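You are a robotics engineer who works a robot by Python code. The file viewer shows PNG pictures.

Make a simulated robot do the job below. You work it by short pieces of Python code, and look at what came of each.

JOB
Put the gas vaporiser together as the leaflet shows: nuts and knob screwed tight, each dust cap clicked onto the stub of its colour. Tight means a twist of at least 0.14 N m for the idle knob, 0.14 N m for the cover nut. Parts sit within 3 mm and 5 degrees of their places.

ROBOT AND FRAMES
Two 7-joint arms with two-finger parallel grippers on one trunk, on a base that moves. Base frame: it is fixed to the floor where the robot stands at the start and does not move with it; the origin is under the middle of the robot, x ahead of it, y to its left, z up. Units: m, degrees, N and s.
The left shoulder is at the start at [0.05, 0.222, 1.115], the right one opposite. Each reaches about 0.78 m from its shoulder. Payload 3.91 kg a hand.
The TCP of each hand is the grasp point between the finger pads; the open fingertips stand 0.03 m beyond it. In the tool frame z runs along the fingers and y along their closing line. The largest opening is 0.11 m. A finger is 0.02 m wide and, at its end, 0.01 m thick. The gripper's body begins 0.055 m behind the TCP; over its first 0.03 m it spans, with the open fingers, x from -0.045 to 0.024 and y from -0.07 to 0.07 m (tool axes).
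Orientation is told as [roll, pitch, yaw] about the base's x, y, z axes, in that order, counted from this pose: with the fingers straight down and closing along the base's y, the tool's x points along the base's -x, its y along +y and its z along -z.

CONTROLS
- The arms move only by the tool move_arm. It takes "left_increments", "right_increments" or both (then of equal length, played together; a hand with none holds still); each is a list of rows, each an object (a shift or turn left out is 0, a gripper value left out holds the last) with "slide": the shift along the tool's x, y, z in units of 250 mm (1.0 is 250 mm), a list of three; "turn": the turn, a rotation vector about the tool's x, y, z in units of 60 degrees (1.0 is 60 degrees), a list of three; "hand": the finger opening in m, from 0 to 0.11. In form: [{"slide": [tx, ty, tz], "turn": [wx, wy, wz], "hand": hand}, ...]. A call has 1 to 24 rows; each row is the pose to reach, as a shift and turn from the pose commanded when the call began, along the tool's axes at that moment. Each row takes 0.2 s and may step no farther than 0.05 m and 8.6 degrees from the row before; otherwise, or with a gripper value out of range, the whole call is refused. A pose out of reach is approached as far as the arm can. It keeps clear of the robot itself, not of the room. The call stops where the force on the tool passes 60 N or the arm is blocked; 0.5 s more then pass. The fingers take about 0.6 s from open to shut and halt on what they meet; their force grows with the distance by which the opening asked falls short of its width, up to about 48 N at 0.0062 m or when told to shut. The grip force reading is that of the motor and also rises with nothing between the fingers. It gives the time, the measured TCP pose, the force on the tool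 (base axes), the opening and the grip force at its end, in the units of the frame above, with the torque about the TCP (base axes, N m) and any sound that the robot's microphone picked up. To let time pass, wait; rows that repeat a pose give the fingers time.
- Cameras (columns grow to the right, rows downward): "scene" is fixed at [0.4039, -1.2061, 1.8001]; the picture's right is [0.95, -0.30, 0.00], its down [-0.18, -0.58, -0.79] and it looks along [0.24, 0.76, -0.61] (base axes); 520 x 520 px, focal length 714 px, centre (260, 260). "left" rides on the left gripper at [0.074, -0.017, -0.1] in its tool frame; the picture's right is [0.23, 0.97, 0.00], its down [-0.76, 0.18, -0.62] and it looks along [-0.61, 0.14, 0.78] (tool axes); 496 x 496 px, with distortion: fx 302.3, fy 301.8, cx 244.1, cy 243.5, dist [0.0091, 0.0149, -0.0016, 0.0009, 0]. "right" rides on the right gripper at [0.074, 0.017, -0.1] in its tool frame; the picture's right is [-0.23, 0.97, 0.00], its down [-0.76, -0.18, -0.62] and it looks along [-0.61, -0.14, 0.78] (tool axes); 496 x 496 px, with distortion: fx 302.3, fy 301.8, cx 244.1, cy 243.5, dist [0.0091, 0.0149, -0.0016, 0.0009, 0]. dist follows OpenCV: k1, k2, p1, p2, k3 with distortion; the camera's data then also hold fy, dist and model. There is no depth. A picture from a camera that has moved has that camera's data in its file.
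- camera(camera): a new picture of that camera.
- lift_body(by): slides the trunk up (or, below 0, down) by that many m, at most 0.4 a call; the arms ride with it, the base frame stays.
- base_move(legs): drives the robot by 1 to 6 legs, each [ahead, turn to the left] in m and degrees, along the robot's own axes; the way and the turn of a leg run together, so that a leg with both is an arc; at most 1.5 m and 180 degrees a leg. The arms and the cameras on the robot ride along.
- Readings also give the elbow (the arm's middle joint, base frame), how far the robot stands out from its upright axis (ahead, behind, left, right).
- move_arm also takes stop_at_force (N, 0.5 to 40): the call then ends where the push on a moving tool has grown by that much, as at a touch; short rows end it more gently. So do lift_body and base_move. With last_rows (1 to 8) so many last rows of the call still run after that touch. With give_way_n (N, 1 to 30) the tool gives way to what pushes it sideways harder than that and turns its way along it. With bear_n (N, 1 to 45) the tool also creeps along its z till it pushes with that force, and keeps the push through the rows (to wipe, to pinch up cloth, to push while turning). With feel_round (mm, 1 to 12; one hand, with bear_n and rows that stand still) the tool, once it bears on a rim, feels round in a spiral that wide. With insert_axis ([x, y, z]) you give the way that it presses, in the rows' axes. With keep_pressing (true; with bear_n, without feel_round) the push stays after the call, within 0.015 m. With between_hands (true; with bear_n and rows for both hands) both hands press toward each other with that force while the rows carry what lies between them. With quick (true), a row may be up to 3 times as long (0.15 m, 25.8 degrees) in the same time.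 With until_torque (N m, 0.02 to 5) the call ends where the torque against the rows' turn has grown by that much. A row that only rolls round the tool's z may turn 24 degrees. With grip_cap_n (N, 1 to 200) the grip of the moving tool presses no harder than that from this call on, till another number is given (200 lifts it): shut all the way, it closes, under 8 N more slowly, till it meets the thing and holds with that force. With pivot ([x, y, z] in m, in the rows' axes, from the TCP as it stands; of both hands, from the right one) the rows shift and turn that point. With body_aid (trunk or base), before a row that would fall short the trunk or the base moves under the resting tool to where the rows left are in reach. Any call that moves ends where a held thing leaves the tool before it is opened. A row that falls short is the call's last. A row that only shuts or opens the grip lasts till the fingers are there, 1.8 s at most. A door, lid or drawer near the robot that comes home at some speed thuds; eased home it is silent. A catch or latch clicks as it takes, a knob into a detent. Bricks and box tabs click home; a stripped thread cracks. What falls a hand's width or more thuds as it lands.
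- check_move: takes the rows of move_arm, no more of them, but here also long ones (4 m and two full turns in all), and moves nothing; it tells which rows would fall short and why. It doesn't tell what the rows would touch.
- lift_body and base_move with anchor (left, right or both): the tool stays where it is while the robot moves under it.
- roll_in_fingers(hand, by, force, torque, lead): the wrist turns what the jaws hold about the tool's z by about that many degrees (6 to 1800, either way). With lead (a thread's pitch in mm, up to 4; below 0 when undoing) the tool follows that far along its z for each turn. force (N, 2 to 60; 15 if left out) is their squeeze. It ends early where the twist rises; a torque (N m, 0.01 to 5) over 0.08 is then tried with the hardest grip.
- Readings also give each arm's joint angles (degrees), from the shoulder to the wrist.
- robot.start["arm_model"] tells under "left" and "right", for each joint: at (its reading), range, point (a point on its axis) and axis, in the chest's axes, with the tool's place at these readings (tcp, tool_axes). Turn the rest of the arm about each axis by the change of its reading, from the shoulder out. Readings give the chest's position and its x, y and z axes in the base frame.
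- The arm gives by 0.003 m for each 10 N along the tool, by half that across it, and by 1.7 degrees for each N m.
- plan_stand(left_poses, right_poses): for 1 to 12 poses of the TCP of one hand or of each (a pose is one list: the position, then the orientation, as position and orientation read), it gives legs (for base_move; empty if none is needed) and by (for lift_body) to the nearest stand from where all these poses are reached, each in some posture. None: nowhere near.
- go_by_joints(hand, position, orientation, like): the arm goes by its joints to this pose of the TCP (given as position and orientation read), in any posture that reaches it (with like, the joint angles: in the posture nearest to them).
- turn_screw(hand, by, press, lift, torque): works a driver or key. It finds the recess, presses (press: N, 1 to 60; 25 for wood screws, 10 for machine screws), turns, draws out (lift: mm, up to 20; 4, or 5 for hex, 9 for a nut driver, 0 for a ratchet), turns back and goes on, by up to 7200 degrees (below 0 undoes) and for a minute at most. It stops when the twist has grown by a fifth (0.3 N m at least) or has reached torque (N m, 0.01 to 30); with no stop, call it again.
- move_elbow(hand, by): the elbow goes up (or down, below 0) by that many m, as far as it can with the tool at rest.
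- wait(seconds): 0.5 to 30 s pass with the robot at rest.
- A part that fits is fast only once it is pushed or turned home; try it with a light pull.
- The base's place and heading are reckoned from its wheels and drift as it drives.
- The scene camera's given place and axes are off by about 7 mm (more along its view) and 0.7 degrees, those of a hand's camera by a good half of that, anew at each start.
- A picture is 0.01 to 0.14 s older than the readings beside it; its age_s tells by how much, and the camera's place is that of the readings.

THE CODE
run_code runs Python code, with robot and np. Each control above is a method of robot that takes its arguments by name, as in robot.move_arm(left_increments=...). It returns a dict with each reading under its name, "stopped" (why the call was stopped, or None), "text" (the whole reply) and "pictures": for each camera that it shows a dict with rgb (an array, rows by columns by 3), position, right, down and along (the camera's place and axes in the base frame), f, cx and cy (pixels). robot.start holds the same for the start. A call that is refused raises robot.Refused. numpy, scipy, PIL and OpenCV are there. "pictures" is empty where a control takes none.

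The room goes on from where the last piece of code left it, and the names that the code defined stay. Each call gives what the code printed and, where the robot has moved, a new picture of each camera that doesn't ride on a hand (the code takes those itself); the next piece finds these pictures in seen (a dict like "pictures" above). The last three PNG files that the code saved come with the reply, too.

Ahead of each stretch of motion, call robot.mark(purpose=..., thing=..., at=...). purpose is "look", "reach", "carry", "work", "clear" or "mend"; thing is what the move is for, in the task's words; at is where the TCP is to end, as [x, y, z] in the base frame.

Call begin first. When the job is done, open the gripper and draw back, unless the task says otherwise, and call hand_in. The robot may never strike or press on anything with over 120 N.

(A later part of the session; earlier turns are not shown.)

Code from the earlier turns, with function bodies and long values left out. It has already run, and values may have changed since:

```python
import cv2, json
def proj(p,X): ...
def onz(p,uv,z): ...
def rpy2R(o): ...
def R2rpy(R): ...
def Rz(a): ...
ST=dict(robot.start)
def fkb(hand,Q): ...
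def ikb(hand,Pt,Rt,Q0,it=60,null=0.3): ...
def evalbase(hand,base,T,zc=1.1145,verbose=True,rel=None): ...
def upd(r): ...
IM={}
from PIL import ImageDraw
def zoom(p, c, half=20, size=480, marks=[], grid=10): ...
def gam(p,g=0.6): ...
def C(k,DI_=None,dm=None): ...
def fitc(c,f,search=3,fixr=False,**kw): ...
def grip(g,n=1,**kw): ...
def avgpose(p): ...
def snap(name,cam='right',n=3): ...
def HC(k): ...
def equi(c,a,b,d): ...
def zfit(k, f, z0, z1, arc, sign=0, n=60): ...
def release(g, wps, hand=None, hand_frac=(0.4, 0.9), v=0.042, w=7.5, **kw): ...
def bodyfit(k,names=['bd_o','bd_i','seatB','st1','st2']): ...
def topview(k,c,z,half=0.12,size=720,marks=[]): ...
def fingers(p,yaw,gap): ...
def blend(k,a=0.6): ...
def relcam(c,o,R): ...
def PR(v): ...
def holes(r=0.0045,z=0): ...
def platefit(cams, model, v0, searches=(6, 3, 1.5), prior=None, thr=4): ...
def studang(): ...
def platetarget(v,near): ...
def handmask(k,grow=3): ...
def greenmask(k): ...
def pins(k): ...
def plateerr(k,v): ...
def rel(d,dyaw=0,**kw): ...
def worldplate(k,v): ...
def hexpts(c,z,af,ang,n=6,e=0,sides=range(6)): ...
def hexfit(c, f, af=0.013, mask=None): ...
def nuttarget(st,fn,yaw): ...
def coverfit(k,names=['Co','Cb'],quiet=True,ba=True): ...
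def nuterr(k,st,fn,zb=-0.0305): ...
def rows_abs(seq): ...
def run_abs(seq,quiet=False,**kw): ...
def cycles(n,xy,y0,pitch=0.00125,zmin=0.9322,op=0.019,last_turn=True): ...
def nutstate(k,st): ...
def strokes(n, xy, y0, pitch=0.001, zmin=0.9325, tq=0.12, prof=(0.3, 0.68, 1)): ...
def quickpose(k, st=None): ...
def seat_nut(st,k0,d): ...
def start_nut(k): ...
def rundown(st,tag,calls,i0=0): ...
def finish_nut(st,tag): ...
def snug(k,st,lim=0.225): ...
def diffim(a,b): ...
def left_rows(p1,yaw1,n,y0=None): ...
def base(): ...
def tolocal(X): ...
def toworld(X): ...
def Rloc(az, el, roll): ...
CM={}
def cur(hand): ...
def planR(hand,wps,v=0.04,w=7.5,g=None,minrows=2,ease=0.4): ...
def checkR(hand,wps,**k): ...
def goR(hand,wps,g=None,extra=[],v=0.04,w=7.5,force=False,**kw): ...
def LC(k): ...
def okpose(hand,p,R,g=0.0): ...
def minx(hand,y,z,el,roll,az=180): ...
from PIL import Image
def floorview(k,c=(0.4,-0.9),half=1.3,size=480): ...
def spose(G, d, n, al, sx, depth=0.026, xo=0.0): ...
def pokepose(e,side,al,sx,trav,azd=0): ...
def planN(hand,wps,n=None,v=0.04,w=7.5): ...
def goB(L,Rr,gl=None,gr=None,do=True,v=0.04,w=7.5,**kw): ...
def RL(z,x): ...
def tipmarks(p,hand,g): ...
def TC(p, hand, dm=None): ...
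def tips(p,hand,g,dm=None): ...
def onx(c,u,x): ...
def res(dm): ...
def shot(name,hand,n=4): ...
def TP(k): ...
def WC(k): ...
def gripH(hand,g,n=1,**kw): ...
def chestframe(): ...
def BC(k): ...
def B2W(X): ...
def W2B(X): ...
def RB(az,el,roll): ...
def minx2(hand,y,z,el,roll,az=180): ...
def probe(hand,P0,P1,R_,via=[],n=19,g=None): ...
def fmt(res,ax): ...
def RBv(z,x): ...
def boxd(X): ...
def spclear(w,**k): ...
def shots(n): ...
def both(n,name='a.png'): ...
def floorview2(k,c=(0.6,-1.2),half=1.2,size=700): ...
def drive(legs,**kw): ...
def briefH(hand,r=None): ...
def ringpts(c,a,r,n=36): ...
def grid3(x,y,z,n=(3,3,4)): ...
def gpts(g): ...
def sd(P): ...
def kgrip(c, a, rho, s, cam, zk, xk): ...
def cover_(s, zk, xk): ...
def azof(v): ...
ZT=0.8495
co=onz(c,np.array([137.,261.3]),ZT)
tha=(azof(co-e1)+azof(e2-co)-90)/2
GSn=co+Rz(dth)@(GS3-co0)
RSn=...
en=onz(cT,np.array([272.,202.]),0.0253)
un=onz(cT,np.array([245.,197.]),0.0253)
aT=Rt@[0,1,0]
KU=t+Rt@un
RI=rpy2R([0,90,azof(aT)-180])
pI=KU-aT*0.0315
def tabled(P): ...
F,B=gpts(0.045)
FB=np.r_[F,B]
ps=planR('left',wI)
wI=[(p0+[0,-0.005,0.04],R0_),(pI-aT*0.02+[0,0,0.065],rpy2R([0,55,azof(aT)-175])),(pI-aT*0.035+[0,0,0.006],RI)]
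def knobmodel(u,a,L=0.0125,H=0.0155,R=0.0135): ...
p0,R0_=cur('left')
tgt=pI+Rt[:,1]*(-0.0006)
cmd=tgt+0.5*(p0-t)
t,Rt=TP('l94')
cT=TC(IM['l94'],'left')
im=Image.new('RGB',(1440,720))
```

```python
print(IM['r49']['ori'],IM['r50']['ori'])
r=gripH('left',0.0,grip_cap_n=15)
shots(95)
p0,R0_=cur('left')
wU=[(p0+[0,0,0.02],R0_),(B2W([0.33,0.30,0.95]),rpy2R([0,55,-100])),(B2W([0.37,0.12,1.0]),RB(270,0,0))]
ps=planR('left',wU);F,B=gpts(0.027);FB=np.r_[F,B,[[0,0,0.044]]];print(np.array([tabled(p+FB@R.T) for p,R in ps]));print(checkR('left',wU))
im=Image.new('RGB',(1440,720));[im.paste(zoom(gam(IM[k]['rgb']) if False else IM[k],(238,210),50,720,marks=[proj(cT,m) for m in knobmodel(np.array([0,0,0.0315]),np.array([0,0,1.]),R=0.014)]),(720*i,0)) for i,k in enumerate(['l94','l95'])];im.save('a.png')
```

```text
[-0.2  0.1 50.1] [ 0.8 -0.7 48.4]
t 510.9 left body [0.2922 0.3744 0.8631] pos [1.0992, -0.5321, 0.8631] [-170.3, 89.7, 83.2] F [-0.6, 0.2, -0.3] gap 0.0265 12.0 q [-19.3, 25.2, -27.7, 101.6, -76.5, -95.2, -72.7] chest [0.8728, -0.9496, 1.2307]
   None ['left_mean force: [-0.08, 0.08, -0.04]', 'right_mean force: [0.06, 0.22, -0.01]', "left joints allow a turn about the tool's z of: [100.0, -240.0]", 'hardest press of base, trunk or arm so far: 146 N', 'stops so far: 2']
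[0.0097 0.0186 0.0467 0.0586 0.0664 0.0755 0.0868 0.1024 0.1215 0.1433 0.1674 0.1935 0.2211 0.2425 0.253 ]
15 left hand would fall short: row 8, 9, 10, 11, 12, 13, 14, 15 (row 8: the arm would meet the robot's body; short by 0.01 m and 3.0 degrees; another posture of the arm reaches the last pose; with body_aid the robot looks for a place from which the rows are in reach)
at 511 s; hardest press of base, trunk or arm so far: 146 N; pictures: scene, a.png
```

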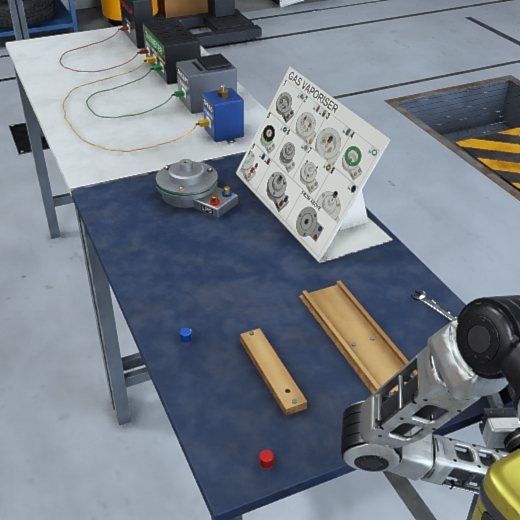

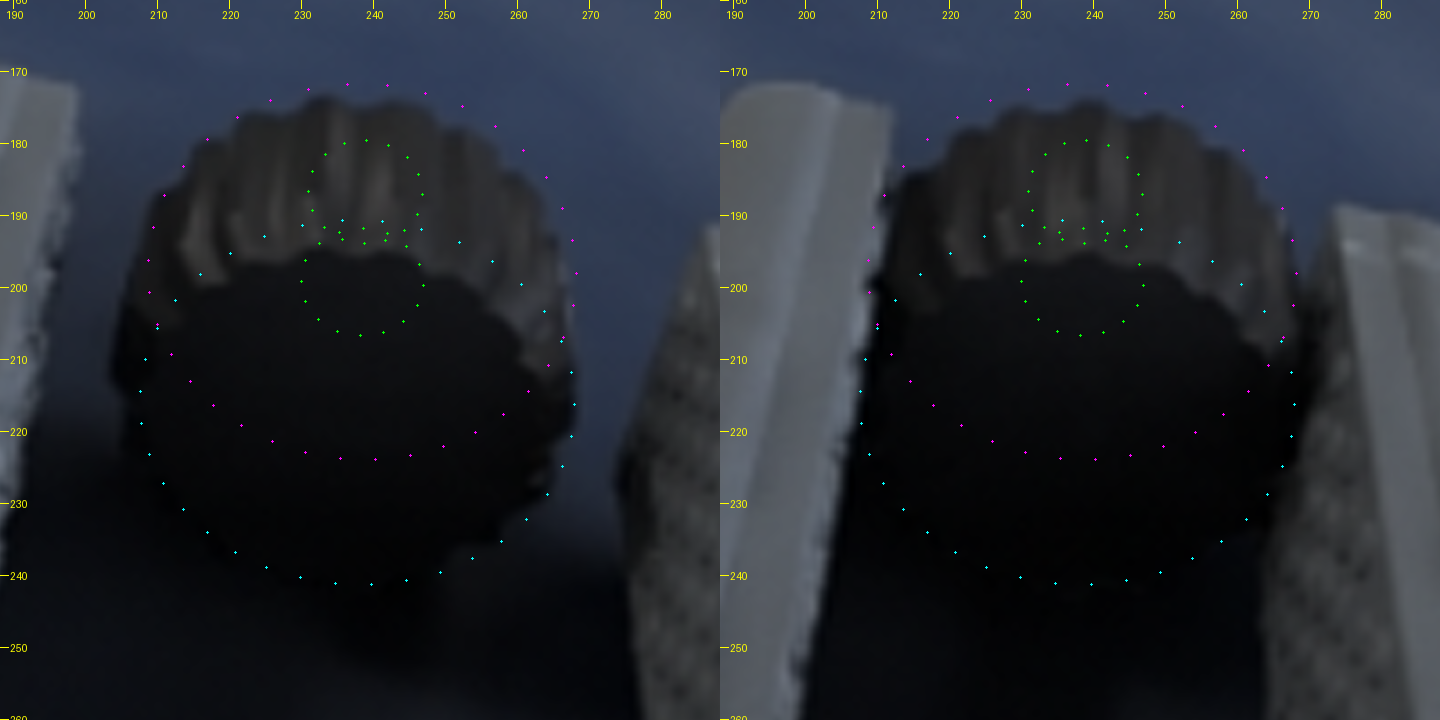

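```python
wU=[(p0+[0,0,0.02],R0_),(pI+[0,0,0.08],rpy2R([0,55,-101])),(B2W([0.36,0.50,1.0]),RB(285,0,0)),(B2W([0.42,0.25,1.08]),RB(350,0,0))]
ps=planR('left',wU);print(np.array([tabled(p+FB@R.T) for p,R in ps]));print(checkR('left',wU))
print('legs',onz(C('s60'),np.array([122.,421]),0),onz(C('s60'),np.array([55.,236]),0),onz(WC('l61'),np.array([325.,185]),0))
for b in [(0.249,0.046,18),(0.245,0.04,22)]:
    print(b)
    evalbase('right',b,dict(blue=(0.572,-0.222,0.882),blueup=(0.572,-0.222,0.94),red=(0.628,-0.539,0.882),block0=(0.757,0.195,0.89),block=(0.71,0.155,0.89),boss=(0.695,0.281,0.955),stub=(0.732,0.152,0.915)),zc=1.231,rel=-150)
    evalbase('left',b,dict(knob=(0.7125,0.26,0.985)),zc=1.231,rel=280)
```

```text
[0.0097 0.0162 0.0367 0.055  0.0614 0.0674 0.0723 0.076  0.0792 0.0823 0.0856 0.0893 0.0938 0.0993 0.1062 0.1139 0.122  0.1305 0.1393 0.1488 0.159
 0.1701 0.1873 0.2053 0.2153]
25 left hand would fall short: row 22, 23, 24 (row 22: joint 2, 6 at its end (1 is at the shoulder); short by 0.035 m and 6.0 degrees; another posture of the arm reaches the last pose; with body_aid the robot looks for a place from which the rows are in reach)
legs [0.4459 0.3532 0.    ] [0.3372 1.4556 0.    ] [0.4435 0.4344 0.    ]
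(0.249, 0.046, 18)
blue     yaw -169 d 0.219 [  12.   95.  -57.  133. -121.   55. -172.] err 0.456 elbow z 1.243 margin 0 7
blueup   yaw -169 d 0.219 [ -43.  147.  -26.  138. -164.    3. -172.] err 0.204 elbow z 1.398 margin 0 2
red      yaw -206 d 0.47 [  94.  109. -124.   76.  -82.   56. -172.] err 0.623 elbow z 1.215 margin 0 7
block0   yaw -109 d 0.522 [ 77.   3. -99.  52. -95.  74.  -2.] err 0.0 elbow z 1.16 margin 26 2
block    yaw -109 d 0.46 [  78.   15. -102.   77.  -98.   73.   11.] err 0.0 elbow z 1.168 margin 38 2
boss     yaw -97 d 0.543 [ 83. -10. -97.  49. -92.  81.  -5.] err 0.0 elbow z 1.191 margin 13 2
stub     yaw -111 d 0.475 [  82.   15. -102.   74.  -94.   74.    9.] err 0.0 elbow z 1.186 margin 38 2
knob     yaw 278 d 0.485 [  91.   17. -102.   75.   94.  -79.  -41.] err 0.0 elbow z 1.231 margin 36 6
(0.245, 0.04, 22)
blue     yaw -171 d 0.211 [ -56.  147.  -24.  137. -164.   21. -172.] err 0.18 elbow z 1.352 margin 0 2
blueup   yaw -171 d 0.211 [ -41.  147.  -30.  141. -164.    8. -172.] err 0.193 elbow z 1.403 margin 0 2
red      yaw -207 d 0.467 [  96.  115. -124.   77.  -84.   58. -172.] err 0.621 elbow z 1.21 margin 0 7
block0   yaw -108 d 0.513 [  78.    8. -100.   56.  -94.   73.   -0.] err 0.0 elbow z 1.164 margin 31 2
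block    yaw -108 d 0.452 [  79.   19. -103.   79.  -98.   72.   13.] err 0.0 elbow z 1.17 margin 42 2
boss     yaw -97 d 0.535 [ 84.  -5. -99.  53. -90.  80.  -3.] err 0.0 elbow z 1.196 margin 18 2
stub     yaw -110 d 0.466 [  82.   20. -103.   77.  -94.   74.   11.] err 0.0 elbow z 1.188 margin 41 6
knob     yaw 279 d 0.504 [  90.   10. -101.   68.   94.  -79.  -45.] err 0.0 elbow z 1.227 margin 33 2
at 511 s; hardest press of base, trunk or arm so far: 146 N; pictures: scene
```

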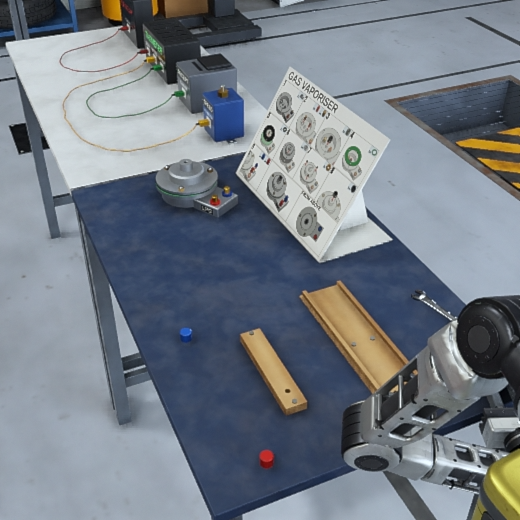

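```python
for b in [(0.249,0.046,18)]:
    evalbase('right',b,dict(blue=(0.572,-0.222,0.882),blueup=(0.572,-0.222,0.94),red=(0.628,-0.539,0.882)),zc=1.231,rel=-20)
wU=[(p0+[0,0,0.02],R0_),(pI+[0,0,0.08],rpy2R([0,55,-101])),(B2W([0.38,0.47,1.0]),RB(275,0,0))]
robot.mark(purpose='carry',thing='idle knob',at=[0.7125,0.26,0.985])
r=goR('left',wU)
print(ST['left_elbow'])
print(checkR('left',[(B2W([0.42,0.25,1.08]),RB(350,0,0))]))
shots(96);both(96)
```

```text
blue     yaw -39 d 0.219 [  55.   94.  -97.  133. -120.   59.  -75.] err 0.0 elbow z 1.229 margin 11 4
blueup   yaw -39 d 0.219 [  66.  101.  -95.  139. -110.   68.  -81.] err 0.0 elbow z 1.244 margin 5 4
red      yaw -76 d 0.47 [  63.  102. -106.   73.  -68.   51. -124.] err 0.0 elbow z 1.245 margin 41 3
NOT MOVED 15 left hand would fall short: row 10 (row 10: the arm would meet the robot's body; short by 0.003 m and 1.0 degrees; another posture of the arm reaches the last pose; with body_aid the robot looks for a place from which the rows are in reach)
[0.7919, -0.6164, 0.9676]
19 left hand would fall short: row 9, 10, 11, 12, 13, 14, 15, 16, 17, 18, 19 (row 9: the arm would meet the robot's body; short by 0.008 m and 4.0 degrees; another posture of the arm reaches the last pose; with body_aid the robot looks for a place from which the rows are in reach)
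at 511 s; hardest press of base, trunk or arm so far: 146 N; pictures: scene, a.png
```

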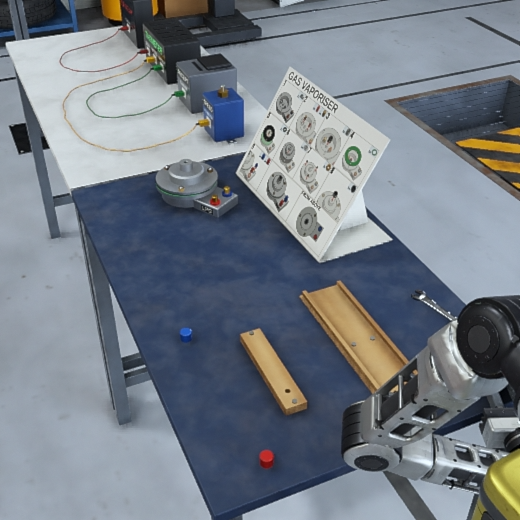

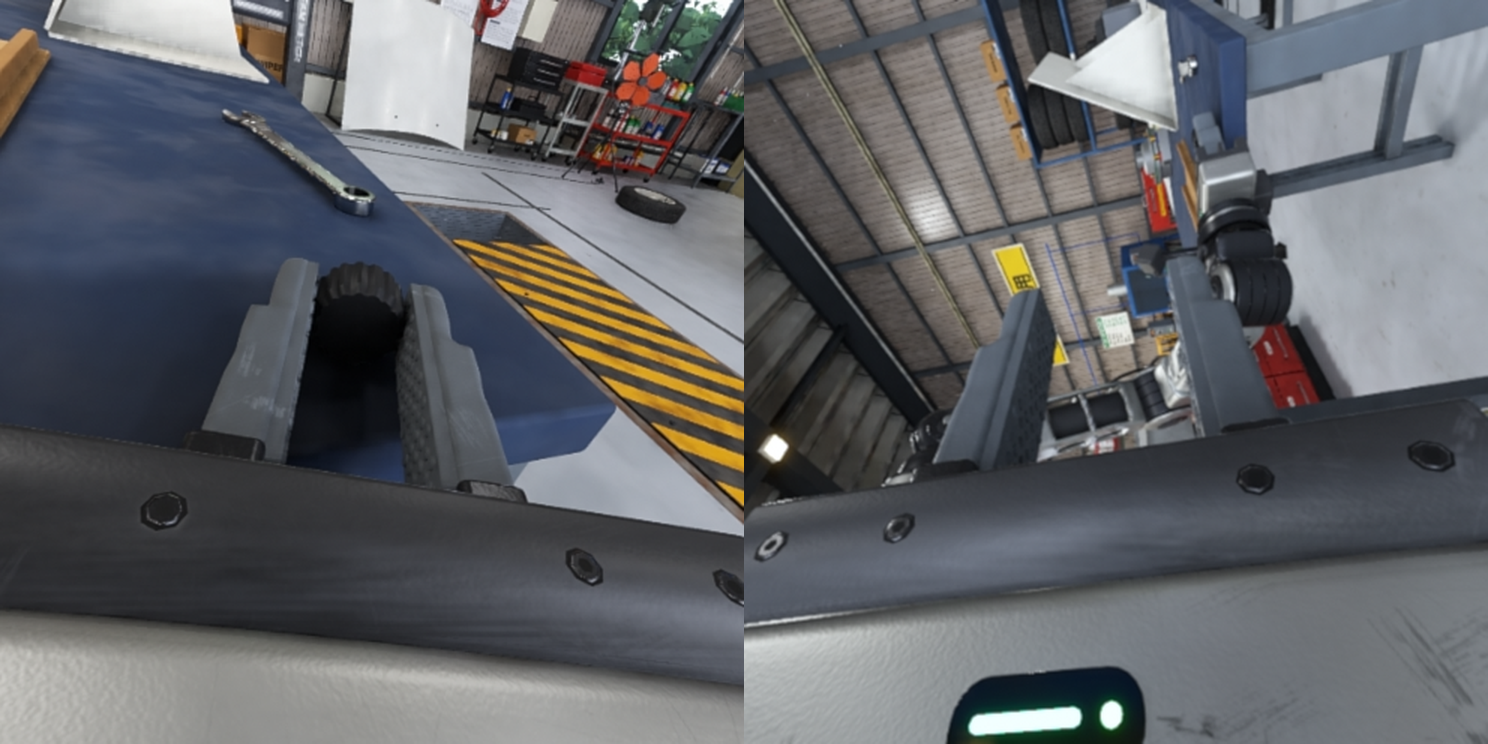

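```python
zc=ST['chest position'][2];hh=chestframe()[1]
def ikW(hand,p,R,q0):
    Q,n,el,mg=ikb(hand,(W2B(p)-[0,0,ST['chest position'][2]])[None],(Rz(-chestframe()[1])@R)[None],np.array(q0,float)[None],it=80,null=0.0);return Q[0],n[0]
pL=p0+[0.005,0.01,0.12];print(checkR('left',[(p0+[0,0,0.03],R0_),(pL,R0_)]))
qa,_=ikW('left',pL,R0_,ST['left_joint angles']);pT=B2W([0.42,0.25,1.08]);RT=RB(350,0,0)
qb,n=ikW('left',pT,RT,[92,55,-95,110,90,-90,0]);print(qa.round(),qb.round(),n)
Q=np.array([qa+(qb-qa)*a for a in np.linspace(0,1,11)]);p_,R_,Ps,As=fkb('left',Q)
for i in range(11): print((p_[i]+[0,0,zc]).round(3),R_[i][:,2].round(2),(Ps[i,3]+[0,0,zc]).round(2))
```

```text
5 every row is in reach
[-22.  32. -22. 127. -72. -99. -94.] [ 97.  57. -91. 109.  95. -93.  41.] 9.343393860084943e-17
[0.297 0.384 0.984] [0.44 0.9  0.  ] [-0.03  0.37  0.98]
[0.352 0.354 0.963] [ 0.55  0.81 -0.2 ] [0.02 0.38 0.98]
[0.399 0.319 0.952] [ 0.63  0.68 -0.36] [0.08 0.39 0.99]
[0.434 0.286 0.948] [ 0.67  0.55 -0.5 ] [0.12 0.4  1.  ]
[0.456 0.261 0.95 ] [ 0.66  0.43 -0.62] [0.16 0.41 1.03]
[0.469 0.245 0.957] [ 0.6   0.34 -0.72] [0.2  0.42 1.06]
[0.472 0.239 0.969] [ 0.51  0.28 -0.81] [0.22 0.43 1.1 ]
[0.467 0.24  0.987] [ 0.4   0.23 -0.89] [0.23 0.44 1.14]
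[0.456 0.245 1.011] [ 0.26  0.18 -0.95] [0.24 0.45 1.18]
[0.44  0.249 1.042] [ 0.13  0.11 -0.99] [0.24 0.45 1.22]
[0.42 0.25 1.08] [-0. -0. -1.] [0.23 0.46 1.25]
at 511 s; hardest press of base, trunk or arm so far: 146 N; pictures: scene
```

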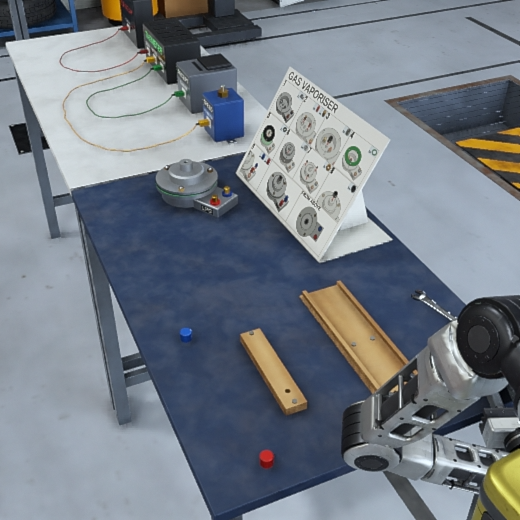

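```python
robot.mark(purpose='carry',thing='idle knob',at=[0.73,0.29,0.985])
r=goR('left',[(p0+[0,0,0.03],R0_),(pL,R0_)])
ok=r and not r['stopped']
if ok:
    try:
        r=upd(robot.go_by_joints(hand='left',position=list(map(float,pT)),orientation=list(map(float,R2rpy(RT))),like=list(map(float,qb))));CM['left']=(pT,RT);briefH('left',r);ok=not r['stopped']
    except robot.Refused as e: print('refused',e);ok=False
if ok and ST['left_finger_gap']>0.024:
    r=drive([[-0.242,0],[-0.8255,-94.6],[-0.523,0],[0,101.6]])
shots(97);both(97)
```

```text
t 512.2 left body [0.2978 0.3836 0.9824] pos [1.1042, -0.5224, 0.9824] [-155.7, 89.8, 97.8] F [-0.2, -0.8, -0.5] gap 0.0265 12.2 q [-21.0, 31.4, -22.0, 126.6, -72.3, -98.6, -93.6] chest [0.8738, -0.9499, 1.2325]
   None ["left joints allow a turn about the tool's z of: [80.0, -270.0]", 'hardest press of base, trunk or arm so far: 146 N', 'stops so far: 2']
refused it found no way there; nothing moved
at 512 s; hardest press of base, trunk or arm so far: 146 N; pictures: scene, a.png
```

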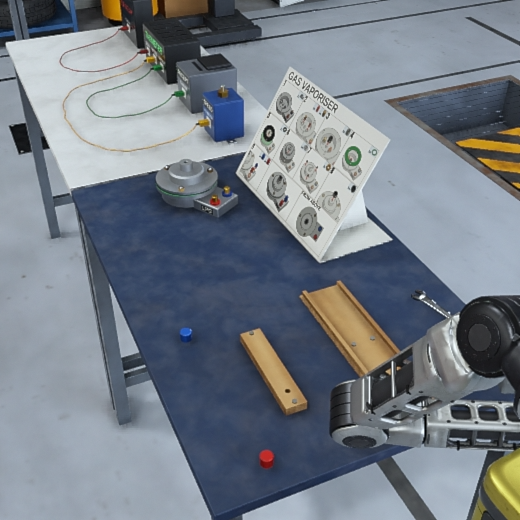

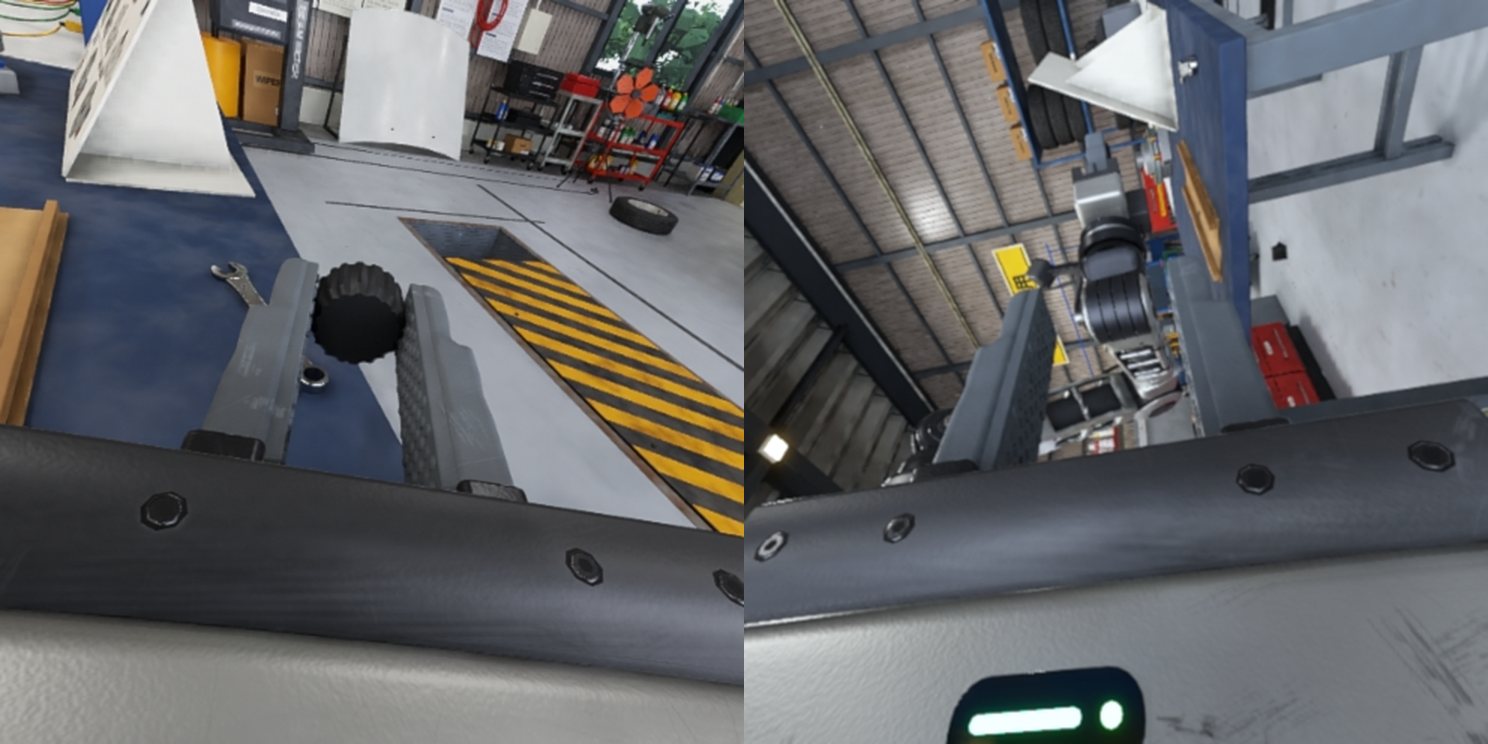

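```python
p0,R0_=cur('left');hh=chestframe()[1]
JP=[(B2W(p_[i]+[0,0,zc+0.02]),Rz(hh)@R_[i]) for i in(2,4,6,8)]+[(pT,RT)]
cands={'joint-like':JP,
'out':[(B2W([0.38,0.62,1.0]),rpy2R([0,70,-103])),(B2W([0.36,0.60,0.97]),RB(275,0,0)),(pT,RT)],
'fwd':[(B2W([0.55,0.42,1.0]),rpy2R([0,70,-125])),(B2W([0.56,0.33,0.98]),RB(270,0,0)),(pT,RT)],
'fwd2':[(B2W([0.50,0.40,0.97]),rpy2R([0,55,-105])),(B2W([0.52,0.33,0.96]),RB(285,0,0)),(B2W([0.44,0.25,1.04]),RT)],
'roll':[(B2W([0.45,0.40,0.98]),RB(50,65,-50)),(B2W([0.5,0.3,0.98]),RB(20,30,0)),(B2W([0.44,0.25,1.04]),RT)]}
for k,w in cands.items(): print(k,checkR('left',w)[:200])
```

```text
joint-like 24 left hand would fall short: row 18, 19, 20, 21, 22, 23, 24 (row 18: the arm would meet the robot's body; short by 0.008 m and 5.0 degrees; another posture of the arm reaches the last pose; with bod
out 30 every row is in reach
fwd 30 every row is in reach
fwd2 25 left hand would fall short: row 21, 22, 23, 24 (row 21: the arm would meet the robot's body; short by 0.02 m and 8.0 degrees; another posture of the arm reaches the last pose; with body_aid the rob
roll 36 left hand would fall short: row 14, 15, 16, 17, 18, 19, 23, 24 (row 14: joint 3, 7 at its end (1 is at the shoulder); short by 0.006 m and 7.0 degrees; another posture of the arm reaches the last p
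at 512 s; hardest press of base, trunk or arm so far: 146 N; pictures: scene
```

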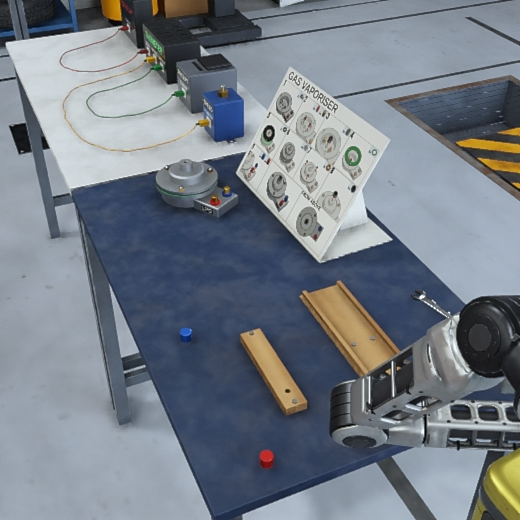

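```python
r=goR('left',cands['fwd']);print(W2B(ST['left_elbow']))
if r and not r['stopped'] and 'out of reach' not in r['text'] and ST['left_finger_gap']>0.024 and ST['left_elbow'][2]>1.05:
    r=drive([[-0.242,0],[-0.8255,-94.6],[-0.523,0],[0,101.6]])
shots(97);both(97)
```

```text
t 521.5 left body [0.4206 0.2488 1.0804] pos [1.2471, -0.6349, 1.0804] [0.2, -0.1, -0.4] F [-0.4, 0.5, 0.3] gap 0.0265 12.3 q [89.3, 56.9, -81.6, 108.8, 92.0, -97.5, 42.1] chest [0.8733, -0.9497, 1.2309]
   None ["left joints allow a turn about the tool's z of: [210.0, -130.0]", 'hardest press of base, trunk or arm so far: 146 N', 'stops so far: 2']
[0.2304 0.4619 1.232 ]
base [ 0.0301 -0.0154 13.9   ]
t 534.2 left body [0.4215 0.2494 1.081 ] pos [0.3798, 0.331, 1.081] [0.1, 0.0, 4.1] F [-1.2, -0.3, 0.2] gap 0.0265 12.0 q [89.2, 56.9, -81.4, 108.6, 92.0, -97.6, 41.8] chest [0.0313, -0.0131, 1.2305]
t 534.2 right body [ 0.361  -0.0598  0.9587] pos [0.396, 0.0164, 0.9587] [-89.8, 0.2, -166.2] F [-0.3, -0.6, -0.4] gap 0.0397 0.2 q [51.5, 51.9, -93.6, 98.0, 3.2, 43.7, -43.7] chest [0.0313, -0.0131, 1.2305]
   None ['hardest press of base, trunk or arm so far: 146 N', 'stops so far: 2', 'cut short: leg 2']
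at 534 s; hardest press of base, trunk or arm so far: 146 N; pictures: scene, a.png
```

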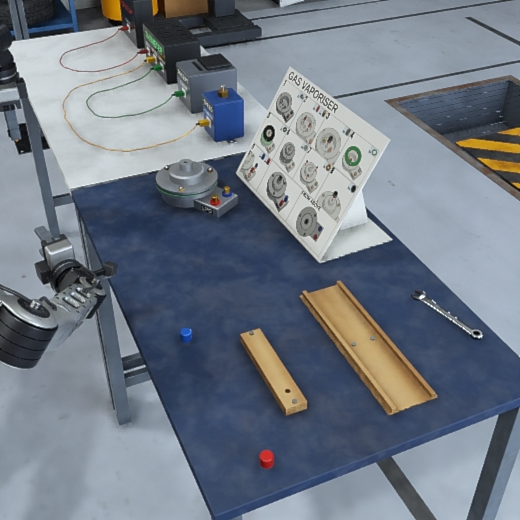

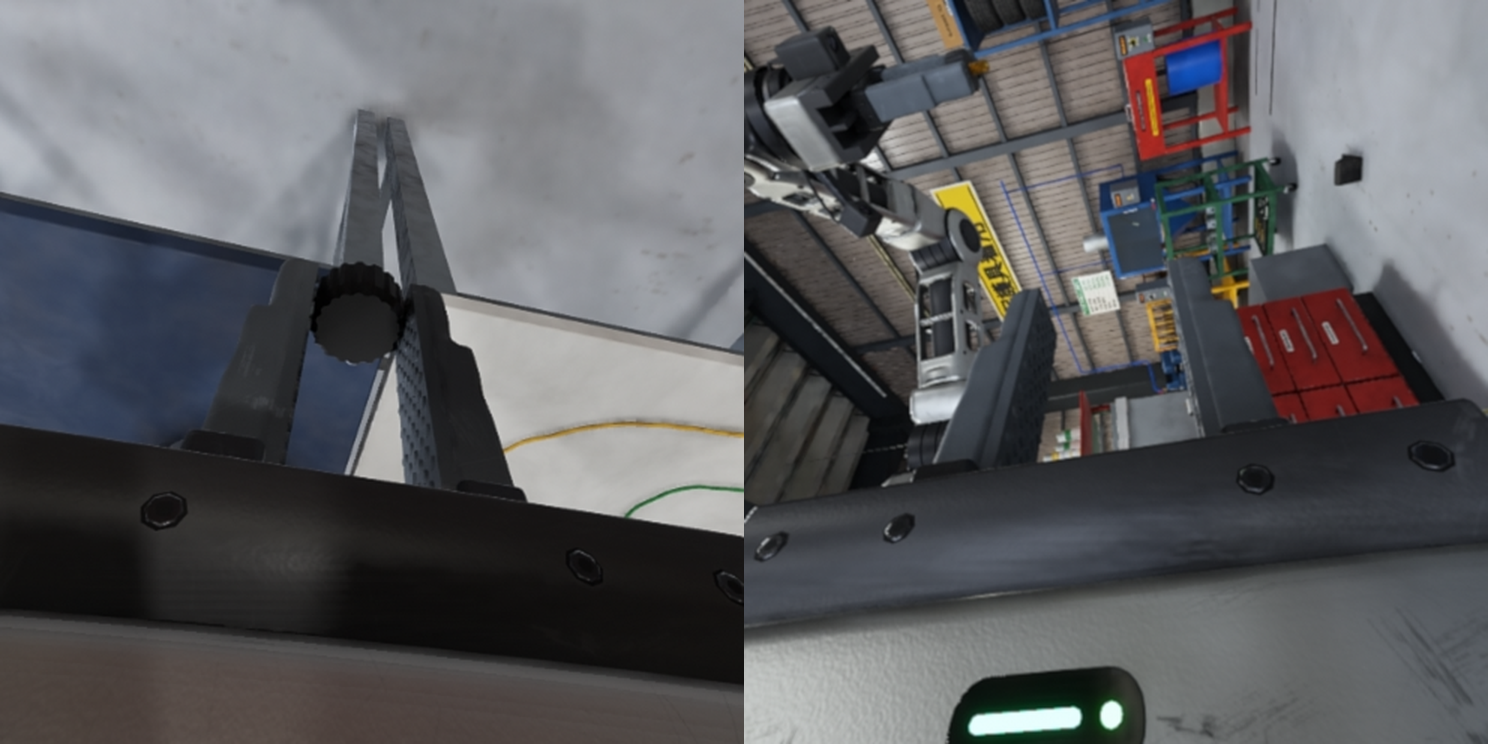

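```python
def inter(a,b,c,d):
    s=np.linalg.solve(np.c_[(b-a)[:2],-(d-c)[:2]],(c-a)[:2]);return a+(b-a)*s[0]
c=WC('l97');o_=lambda u:onz(c,np.array(u,float),ZT)
a1,a2,b1,b2=o_((0,140.3)),o_((186,180)),o_((229.5,316)),o_((252.5,246));cn=inter(a1,a2,b1,b2);an=azof(a2-a1)-90;print(cn,an,azof(b1-b2))
c=WC('l54');m_=lambda u:(495-u[0],495-(u[1]-480))
a1,a2,b1=o_(m_((215,652))),o_(m_((322,930))),o_(m_((190,974)));print(a2,azof(a2-a1)-90,azof(b1-a2));cO=a2;aO=azof(a2-a1)-90
def O2N(X): X=np.array(X,float);return cn+Rz(an-aO)@(X-cO)
tb=O2N([0.249,0.046,ZT]);print('stand',tb,18+an-aO,'local',tolocal(tb),'body',O2N([0.6952,0.2807,ZT]))
im=Image.new('RGB',(1440,720));snap('s97','scene',4)
for i,k in enumerate(['s60','s97']): im.paste(zoom(IM[k],(447,312),45,720),(720*i,0))
im.save('a.png')
```

```text
[0.4779 0.3956 0.8495] 4.2775434606744085 3.9904096391750934
[0.4224 0.3872 0.8495] 5.711234512447689 3.031376929331535
stand [0.296  0.0588 0.8495] 16.56630894822672 local [0.276  0.0082 0.8495] body [0.748  0.2823 0.8495]
at 534 s; hardest press of base, trunk or arm so far: 146 N; pictures: a.png
```

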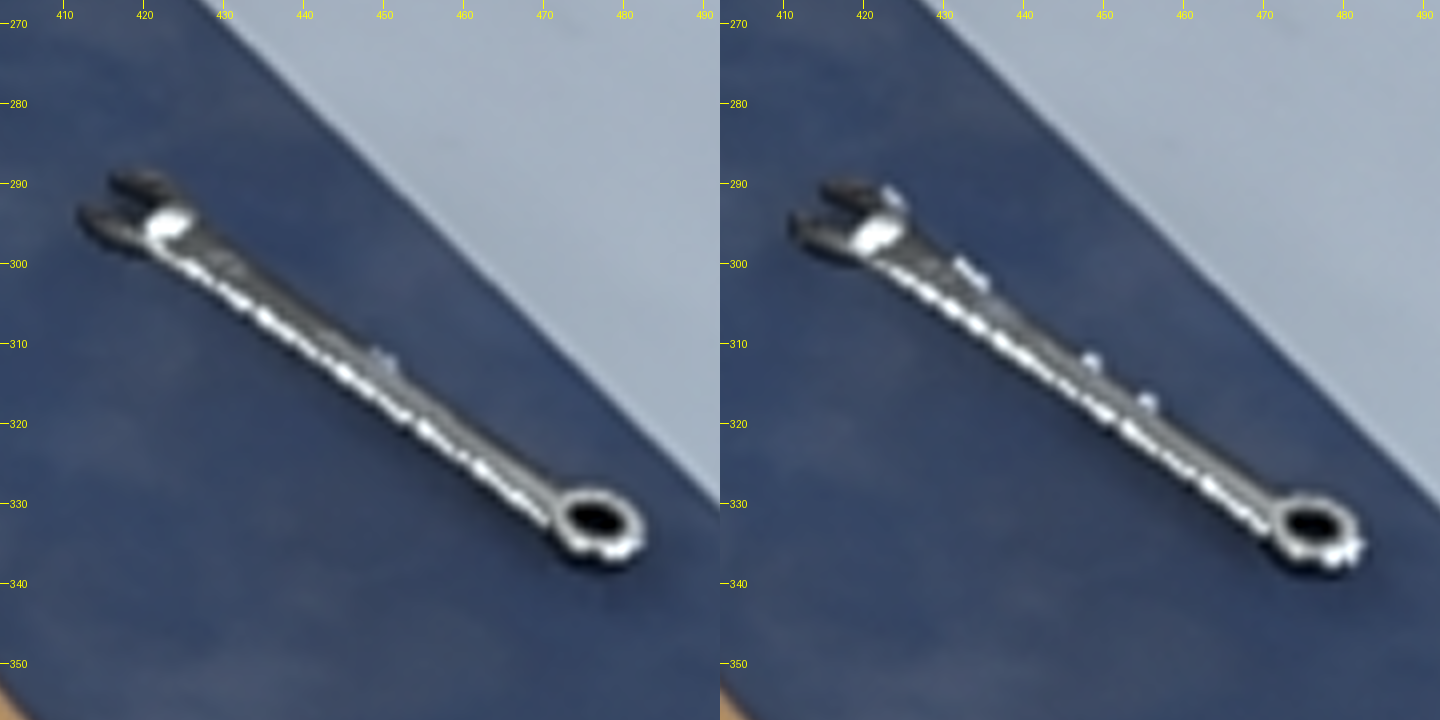

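```python
robot.mark(purpose='carry',thing='idle knob',at=[0.748,0.282,0.985])
r=drive([[0.268,3]])
shots(98);both(98)
```

```text
base [ 0.2883  0.0585 17.2   ]
t 536.4 left body [0.4204 0.2483 1.0801] pos [0.6144, 0.421, 1.0801] [0.1, 0.0, 7.0] F [0.1, -0.2, 0.1] gap 0.0265 12.2 q [89.2, 56.9, -81.4, 108.6, 92.0, -97.6, 41.8] chest [0.2851, 0.0605, 1.2308]
t 536.4 right body [ 0.3606 -0.0603  0.958 ] pos [0.6476, 0.1084, 0.958] [-89.8, 0.0, -163.2] F [0.0, -0.6, -0.2] gap 0.0397 0.0 q [51.5, 51.9, -93.6, 98.0, 3.2, 43.6, -43.7] chest [0.2851, 0.0605, 1.2308]
   None ['hardest press of base, trunk or arm so far: 146 N', 'stops so far: 2']
at 536 s; hardest press of base, trunk or arm so far: 146 N; pictures: scene, a.png
```

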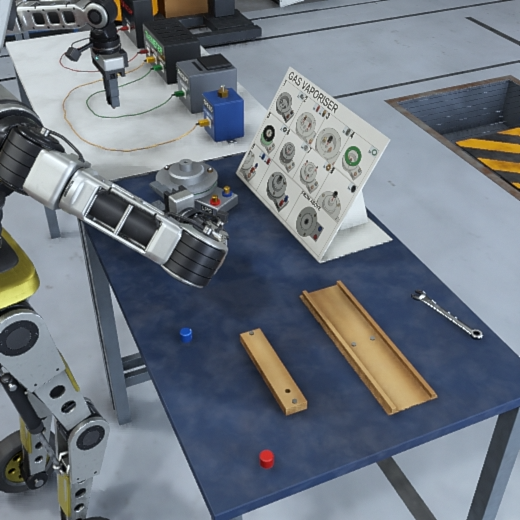

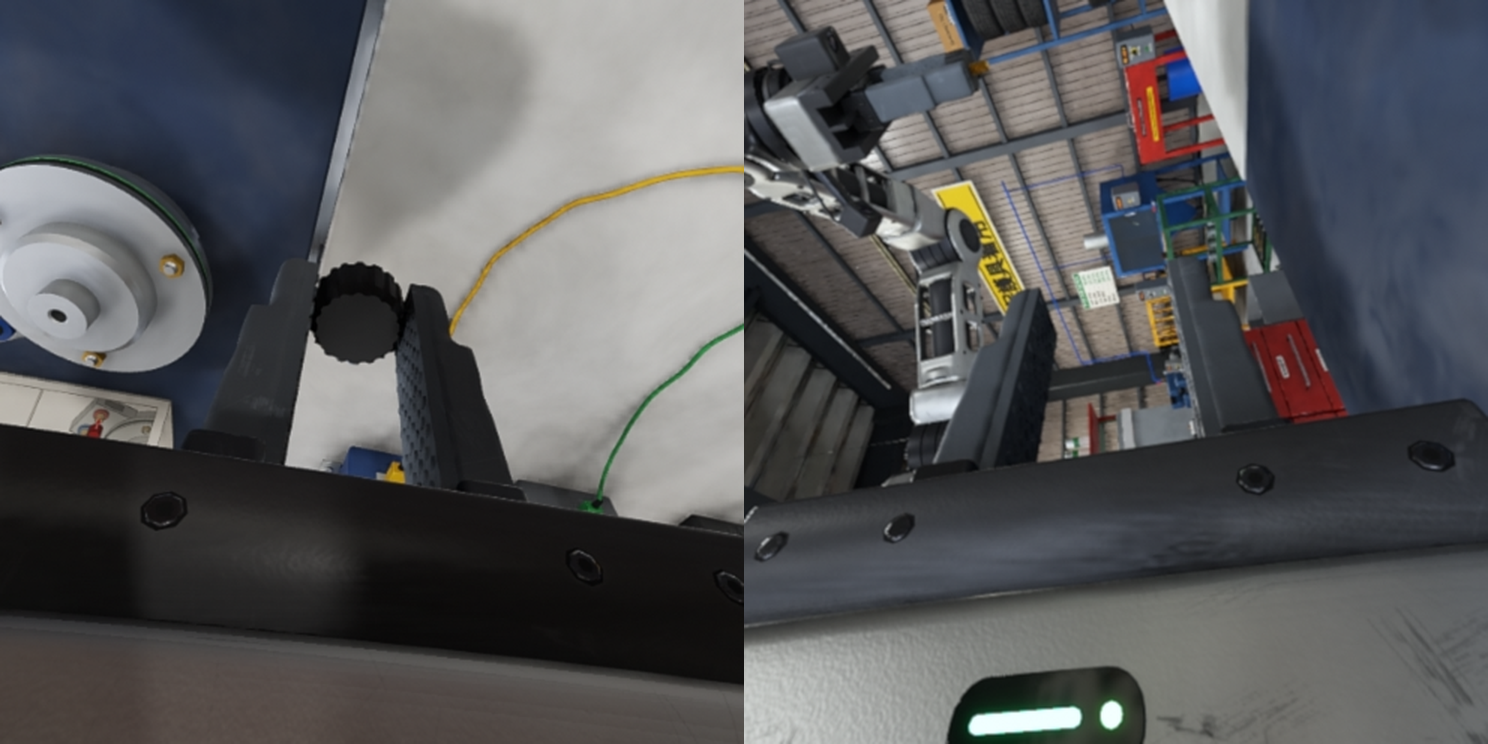

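```python
BO=onz(WC('l98'),np.array([38.6,210.7]),0.941);print(BO)
YL=20.;RKn=rpy2R([0,0,YL]);pA=np.r_[BO[:2],0.941+0.0435+0.007]
azR=103;zR=np.array([np.cos(np.radians(azR)),np.sin(np.radians(azR)),0]);xR=Rz(-90)@zR;RR_=np.c_[xR,np.cross(zR,xR),zR];pR=np.r_[BO[:2],0.962]-zR*0.10
robot.mark(purpose='carry',thing='idle knob',at=list(map(float,pA)))
r=goB([(pA+[-0.02,0.02,0.04],rpy2R([0,0,YL-3])),(pA,RKn)],[(pR,RR_)],gr=0.08,v=0.03)
shots(99);both(99)
```

```text
[0.7481 0.2764 0.941 ]
10 every row is in reach
t 539.4 left body [0.5084 0.0687 0.9905] pos [0.7515, 0.2752, 0.9905] [0.2, -0.3, 20.0] F [-0.5, 0.2, -0.3] gap 0.0265 12.5 q [82.0, 19.0, -87.1, 76.5, 82.2, -88.6, 60.5] chest [0.2855, 0.0607, 1.2306]
t 539.4 right body [ 0.5004 -0.0283  0.9635] pos [0.7723, 0.1801, 0.9635] [-90.0, 0.0, -167.0] F [0.6, -0.4, 0.1] gap 0.0799 0.1 q [58.7, 32.0, -90.4, 66.2, 3.0, 52.4, -33.3] chest [0.2855, 0.0607, 1.2306]
   None ["left joints allow a turn about the tool's z of: [230.0, -110.0]", "right joints allow a turn about the tool's z of: [230.0, -160.0]", 'hardest press of base, trunk or arm so far: 146 N', 'stops so far: 2']
at 539 s; hardest press of base, trunk or arm so far: 146 N; pictures: scene, a.png
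```

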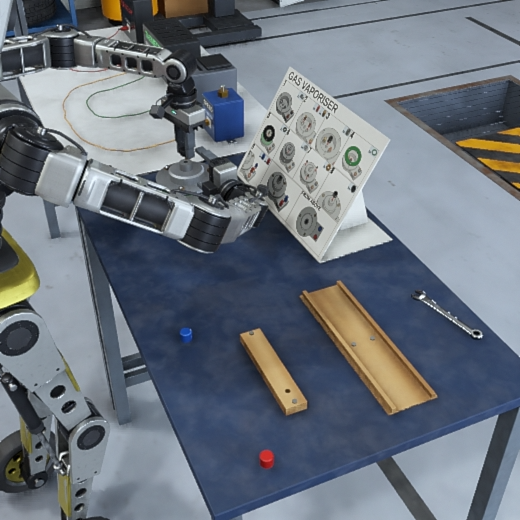

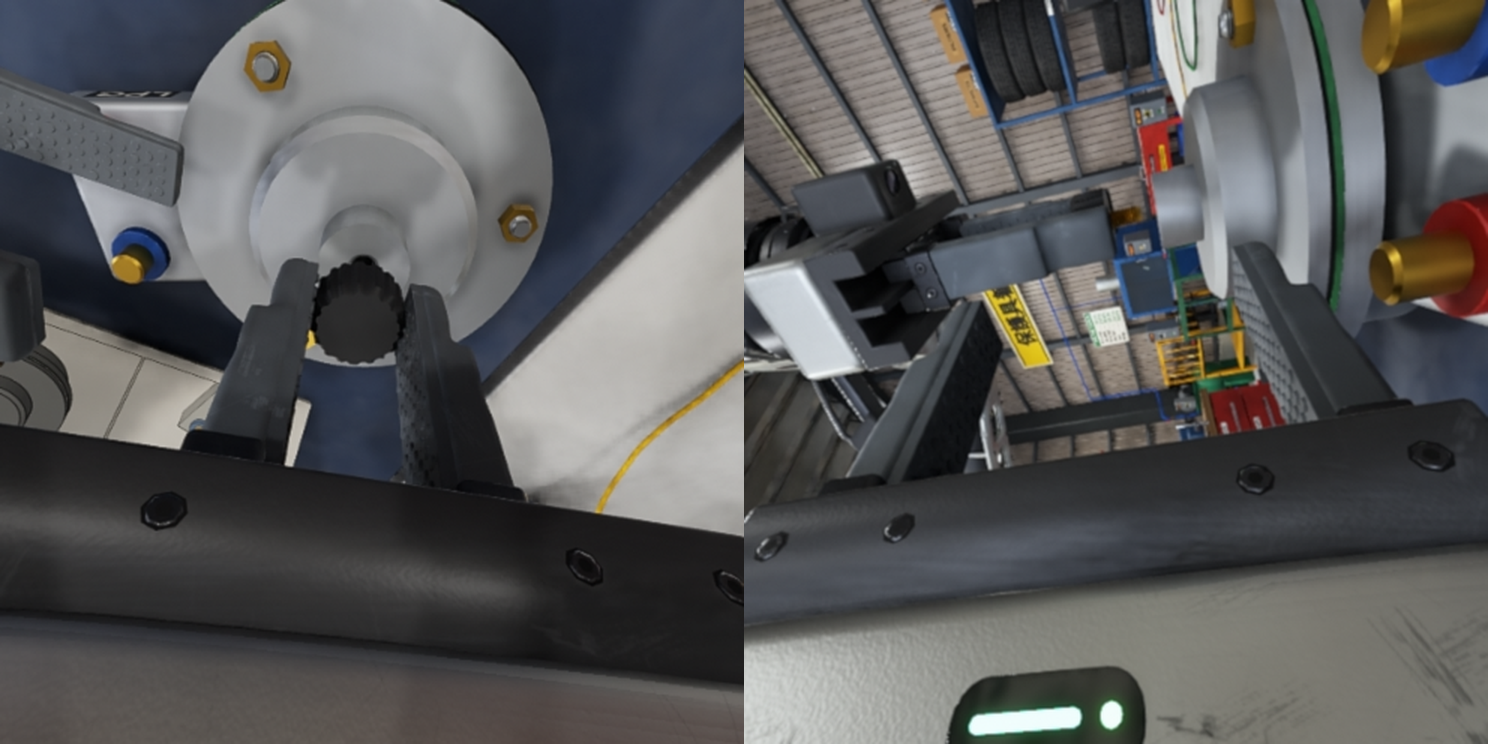

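```python
def sideview(c,ctr,hw=0.03,hh_=0.03,res=12000,gamma=0.6,axis=None):
    v=np.array(ctr)-c['position'];v[2]=0;v/=np.linalg.norm(v);e=Rz(-90)@v if axis is None else axis
    nx,ny=int(2*hw*res),int(2*hh_*res);A_,B_=np.meshgrid(np.linspace(-hw,hw,nx),np.linspace(hh_,-hh_,ny))
    P=np.array(ctr)+A_.reshape(-1,1)*e+B_.reshape(-1,1)*np.array([0,0,1.]);U=proj(c,P).reshape(ny,nx,2).astype(np.float32)
    a=cv2.remap(c['rgb'],U[...,0],U[...,1],cv2.INTER_CUBIC);im=Image.fromarray((255*(a/255.)**gamma).astype(np.uint8));d=ImageDraw.Draw(im)
    for m in range(-int(hw*1000),int(hw*1000)+1):
        x=(m/1000+hw)*res;d.line([x,ny-(12 if m%5==0 else 5),x,ny],fill=(255,255,0))
        if m%5==0: d.text((x-6,ny-24),str(m),fill=(255,255,0))
    for m in range(-int(hh_*1000),int(hh_*1000)+1):
        y=(hh_-m/1000)*res;d.line([0,y,(12 if m%5==0 else 5),y],fill=(255,255,0))
        if m%5==0: d.text((14,y-5),str(m),fill=(255,255,0))
    return im,a.astype(float),e
shot('r99','right',10);shot('l99','left',8)
a,arr,eR=sideview(WC('r99'),BO);print(eR,azof(eR),WC('r99')['position'])
t,Rt=TP('l99');print(t,(t+Rt@[0,0,0.044]-BO))
b=topview(WC('l99'),BO[:2],0.941,half=0.03,size=720,marks=[ringpts(BO,[0,0,1],0.016),ringpts(BO,[0,0,1],0.0047)])
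im=Image.new('RGB',(1440,720));im.paste(a,(0,0));im.paste(b,(720,0));im.save('a.png')
```

```text
[0.8316 0.5554 0.    ] 33.73640178879408 [0.8671 0.0983 0.9455]
[0.7508 0.2753 0.9917] [ 0.0028 -0.0009  0.0067]
at 539 s; hardest press of base, trunk or arm so far: 146 N; pictures: a.png
```

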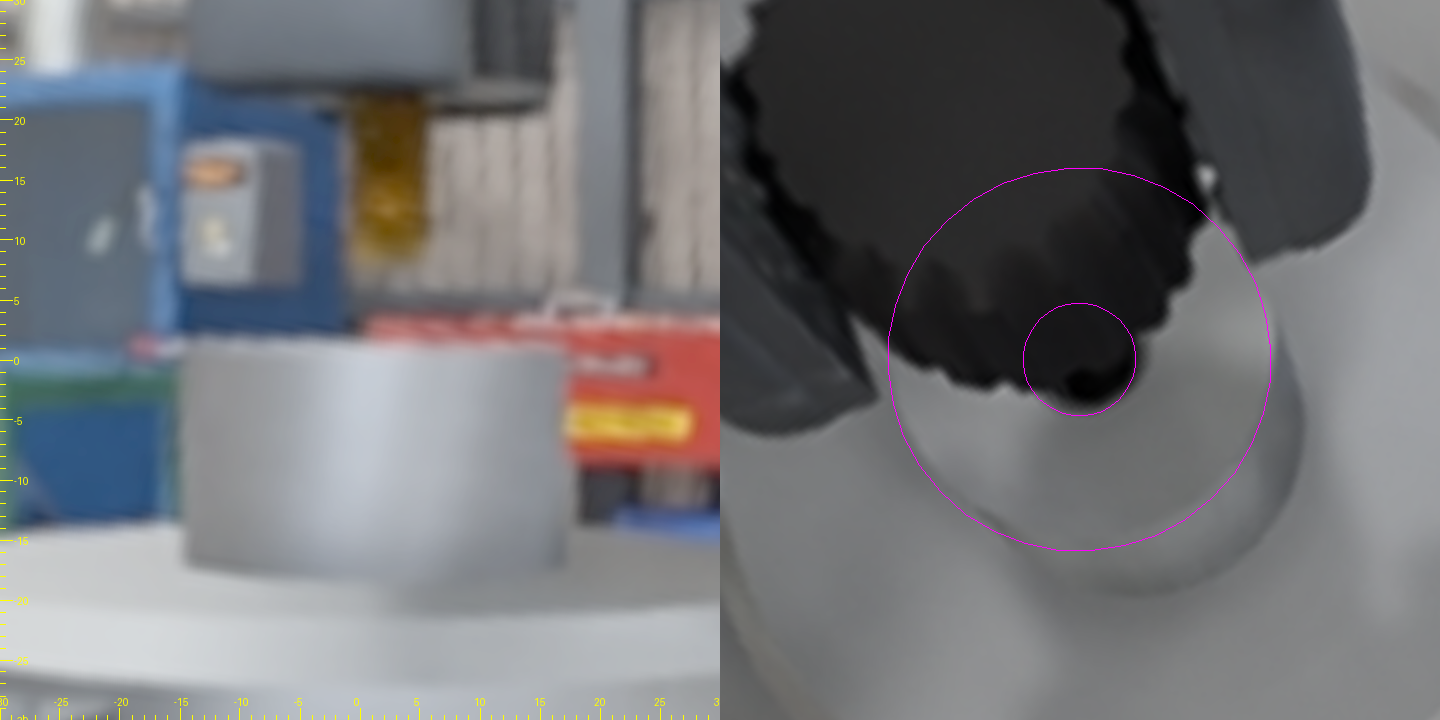

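```python
def bossfit(k,B0,verbose=True):
    c=WC(k);t,Rt=TP(k);out={}
    for nm,z,r_ in [('flange',0.901,0.075),('dome',0.922,0.0425),('boss',0.941,0.016)]:
        f,U,e=fitc(c,[B0[0],B0[1],z+B0[2]-0.941,r_],search=3);out[nm]=(f,U)
        if verbose: print(nm,f,len(U),round(e,2),'in tool',Rt.T@(np.r_[f[:2],B0[2]]-t))
    return out
o=bossfit('l99',BO+[0.0008,-0.0003,0])
cT=TC(IM['l99'],'left');f,U,e=fitc(cT,[0,0,0.0145,0.0118],search=3);print('face',f,len(U),e)
a=zoom(IM['l99'],(243,150),135,720,marks=[v[1] for v in o.values()]);b=zoom((255*(IM['l99']['rgb']/255.)**0.55).astype(np.uint8),(238,205),45,720,marks=[U,proj(cT,ringpts(f[:3],[0,0,1],f[3])),proj(cT,ringpts(np.r_[f[:2],0.0305],[0,0,1],0.0135))])
im=Image.new('RGB',(1440,720));im.paste(a,(0,0));im.paste(b,(720,0));im.save('a.png')
def sidemeas(k,B0,zs=(0.011,0.019),x0=0.0025,xb=0.0013):
    im_,arr,e=sideview(WC(k),B0);xs=np.linspace(-.03,.03,720);row=lambda z:int((0.03-z)*12000)
    def edge(z0,z1,x,w=0.0016):
        pr=arr[row(z1):row(z0)].mean(0);g=np.linalg.norm(np.gradient(pr,axis=0),axis=1);m=abs(xs-x)<w;i=np.argmax(g*m);m=abs(xs-xs[i])<0.0009;return (xs*g**2*m).sum()/(g**2*m).sum()
    b=[(edge(z0,z1,xb-0.016),edge(z0,z1,xb+0.016)) for z0,z1 in[(-0.003,-0.0005),(-0.008,-0.004),(-0.013,-0.009)]]
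    s=(edge(*zs,x0-0.0034),edge(*zs,x0+0.0034));print('boss',np.round(np.array(b)*1000,2).tolist(),'c %.2f'%(np.mean(b)*1000),'shank',np.round(np.array(s)*1000,2),'c %.2f'%(np.mean(s)*1000));return np.mean(s)-np.mean(b),e,im_
print(sidemeas('r99',BO)[:2])
```

```text
flange [0.7494 0.2763 0.901  0.0754] 33 0.16 in tool [0.0012 0.0012 0.0507]
dome [0.7482 0.2755 0.922  0.0424] 27 0.14 in tool [0.0026 0.0009 0.0507]
boss [0.7492 0.2763 0.941  0.016 ] 25 0.22 in tool [0.0014 0.0012 0.0507]
face [-0.0003 -0.      0.0145  0.0121] 25 0.3372088861094217
boss [[-15.05, 17.37], [-14.96, 17.19], [-14.87, 18.12]] c 1.30 shank [-0.67  5.79] c 2.56
(np.float64(0.0012579196839276592), array([0.8316, 0.5554, 0.    ]))
at 539 s; hardest press of base, trunk or arm so far: 146 N; pictures: a.png
```

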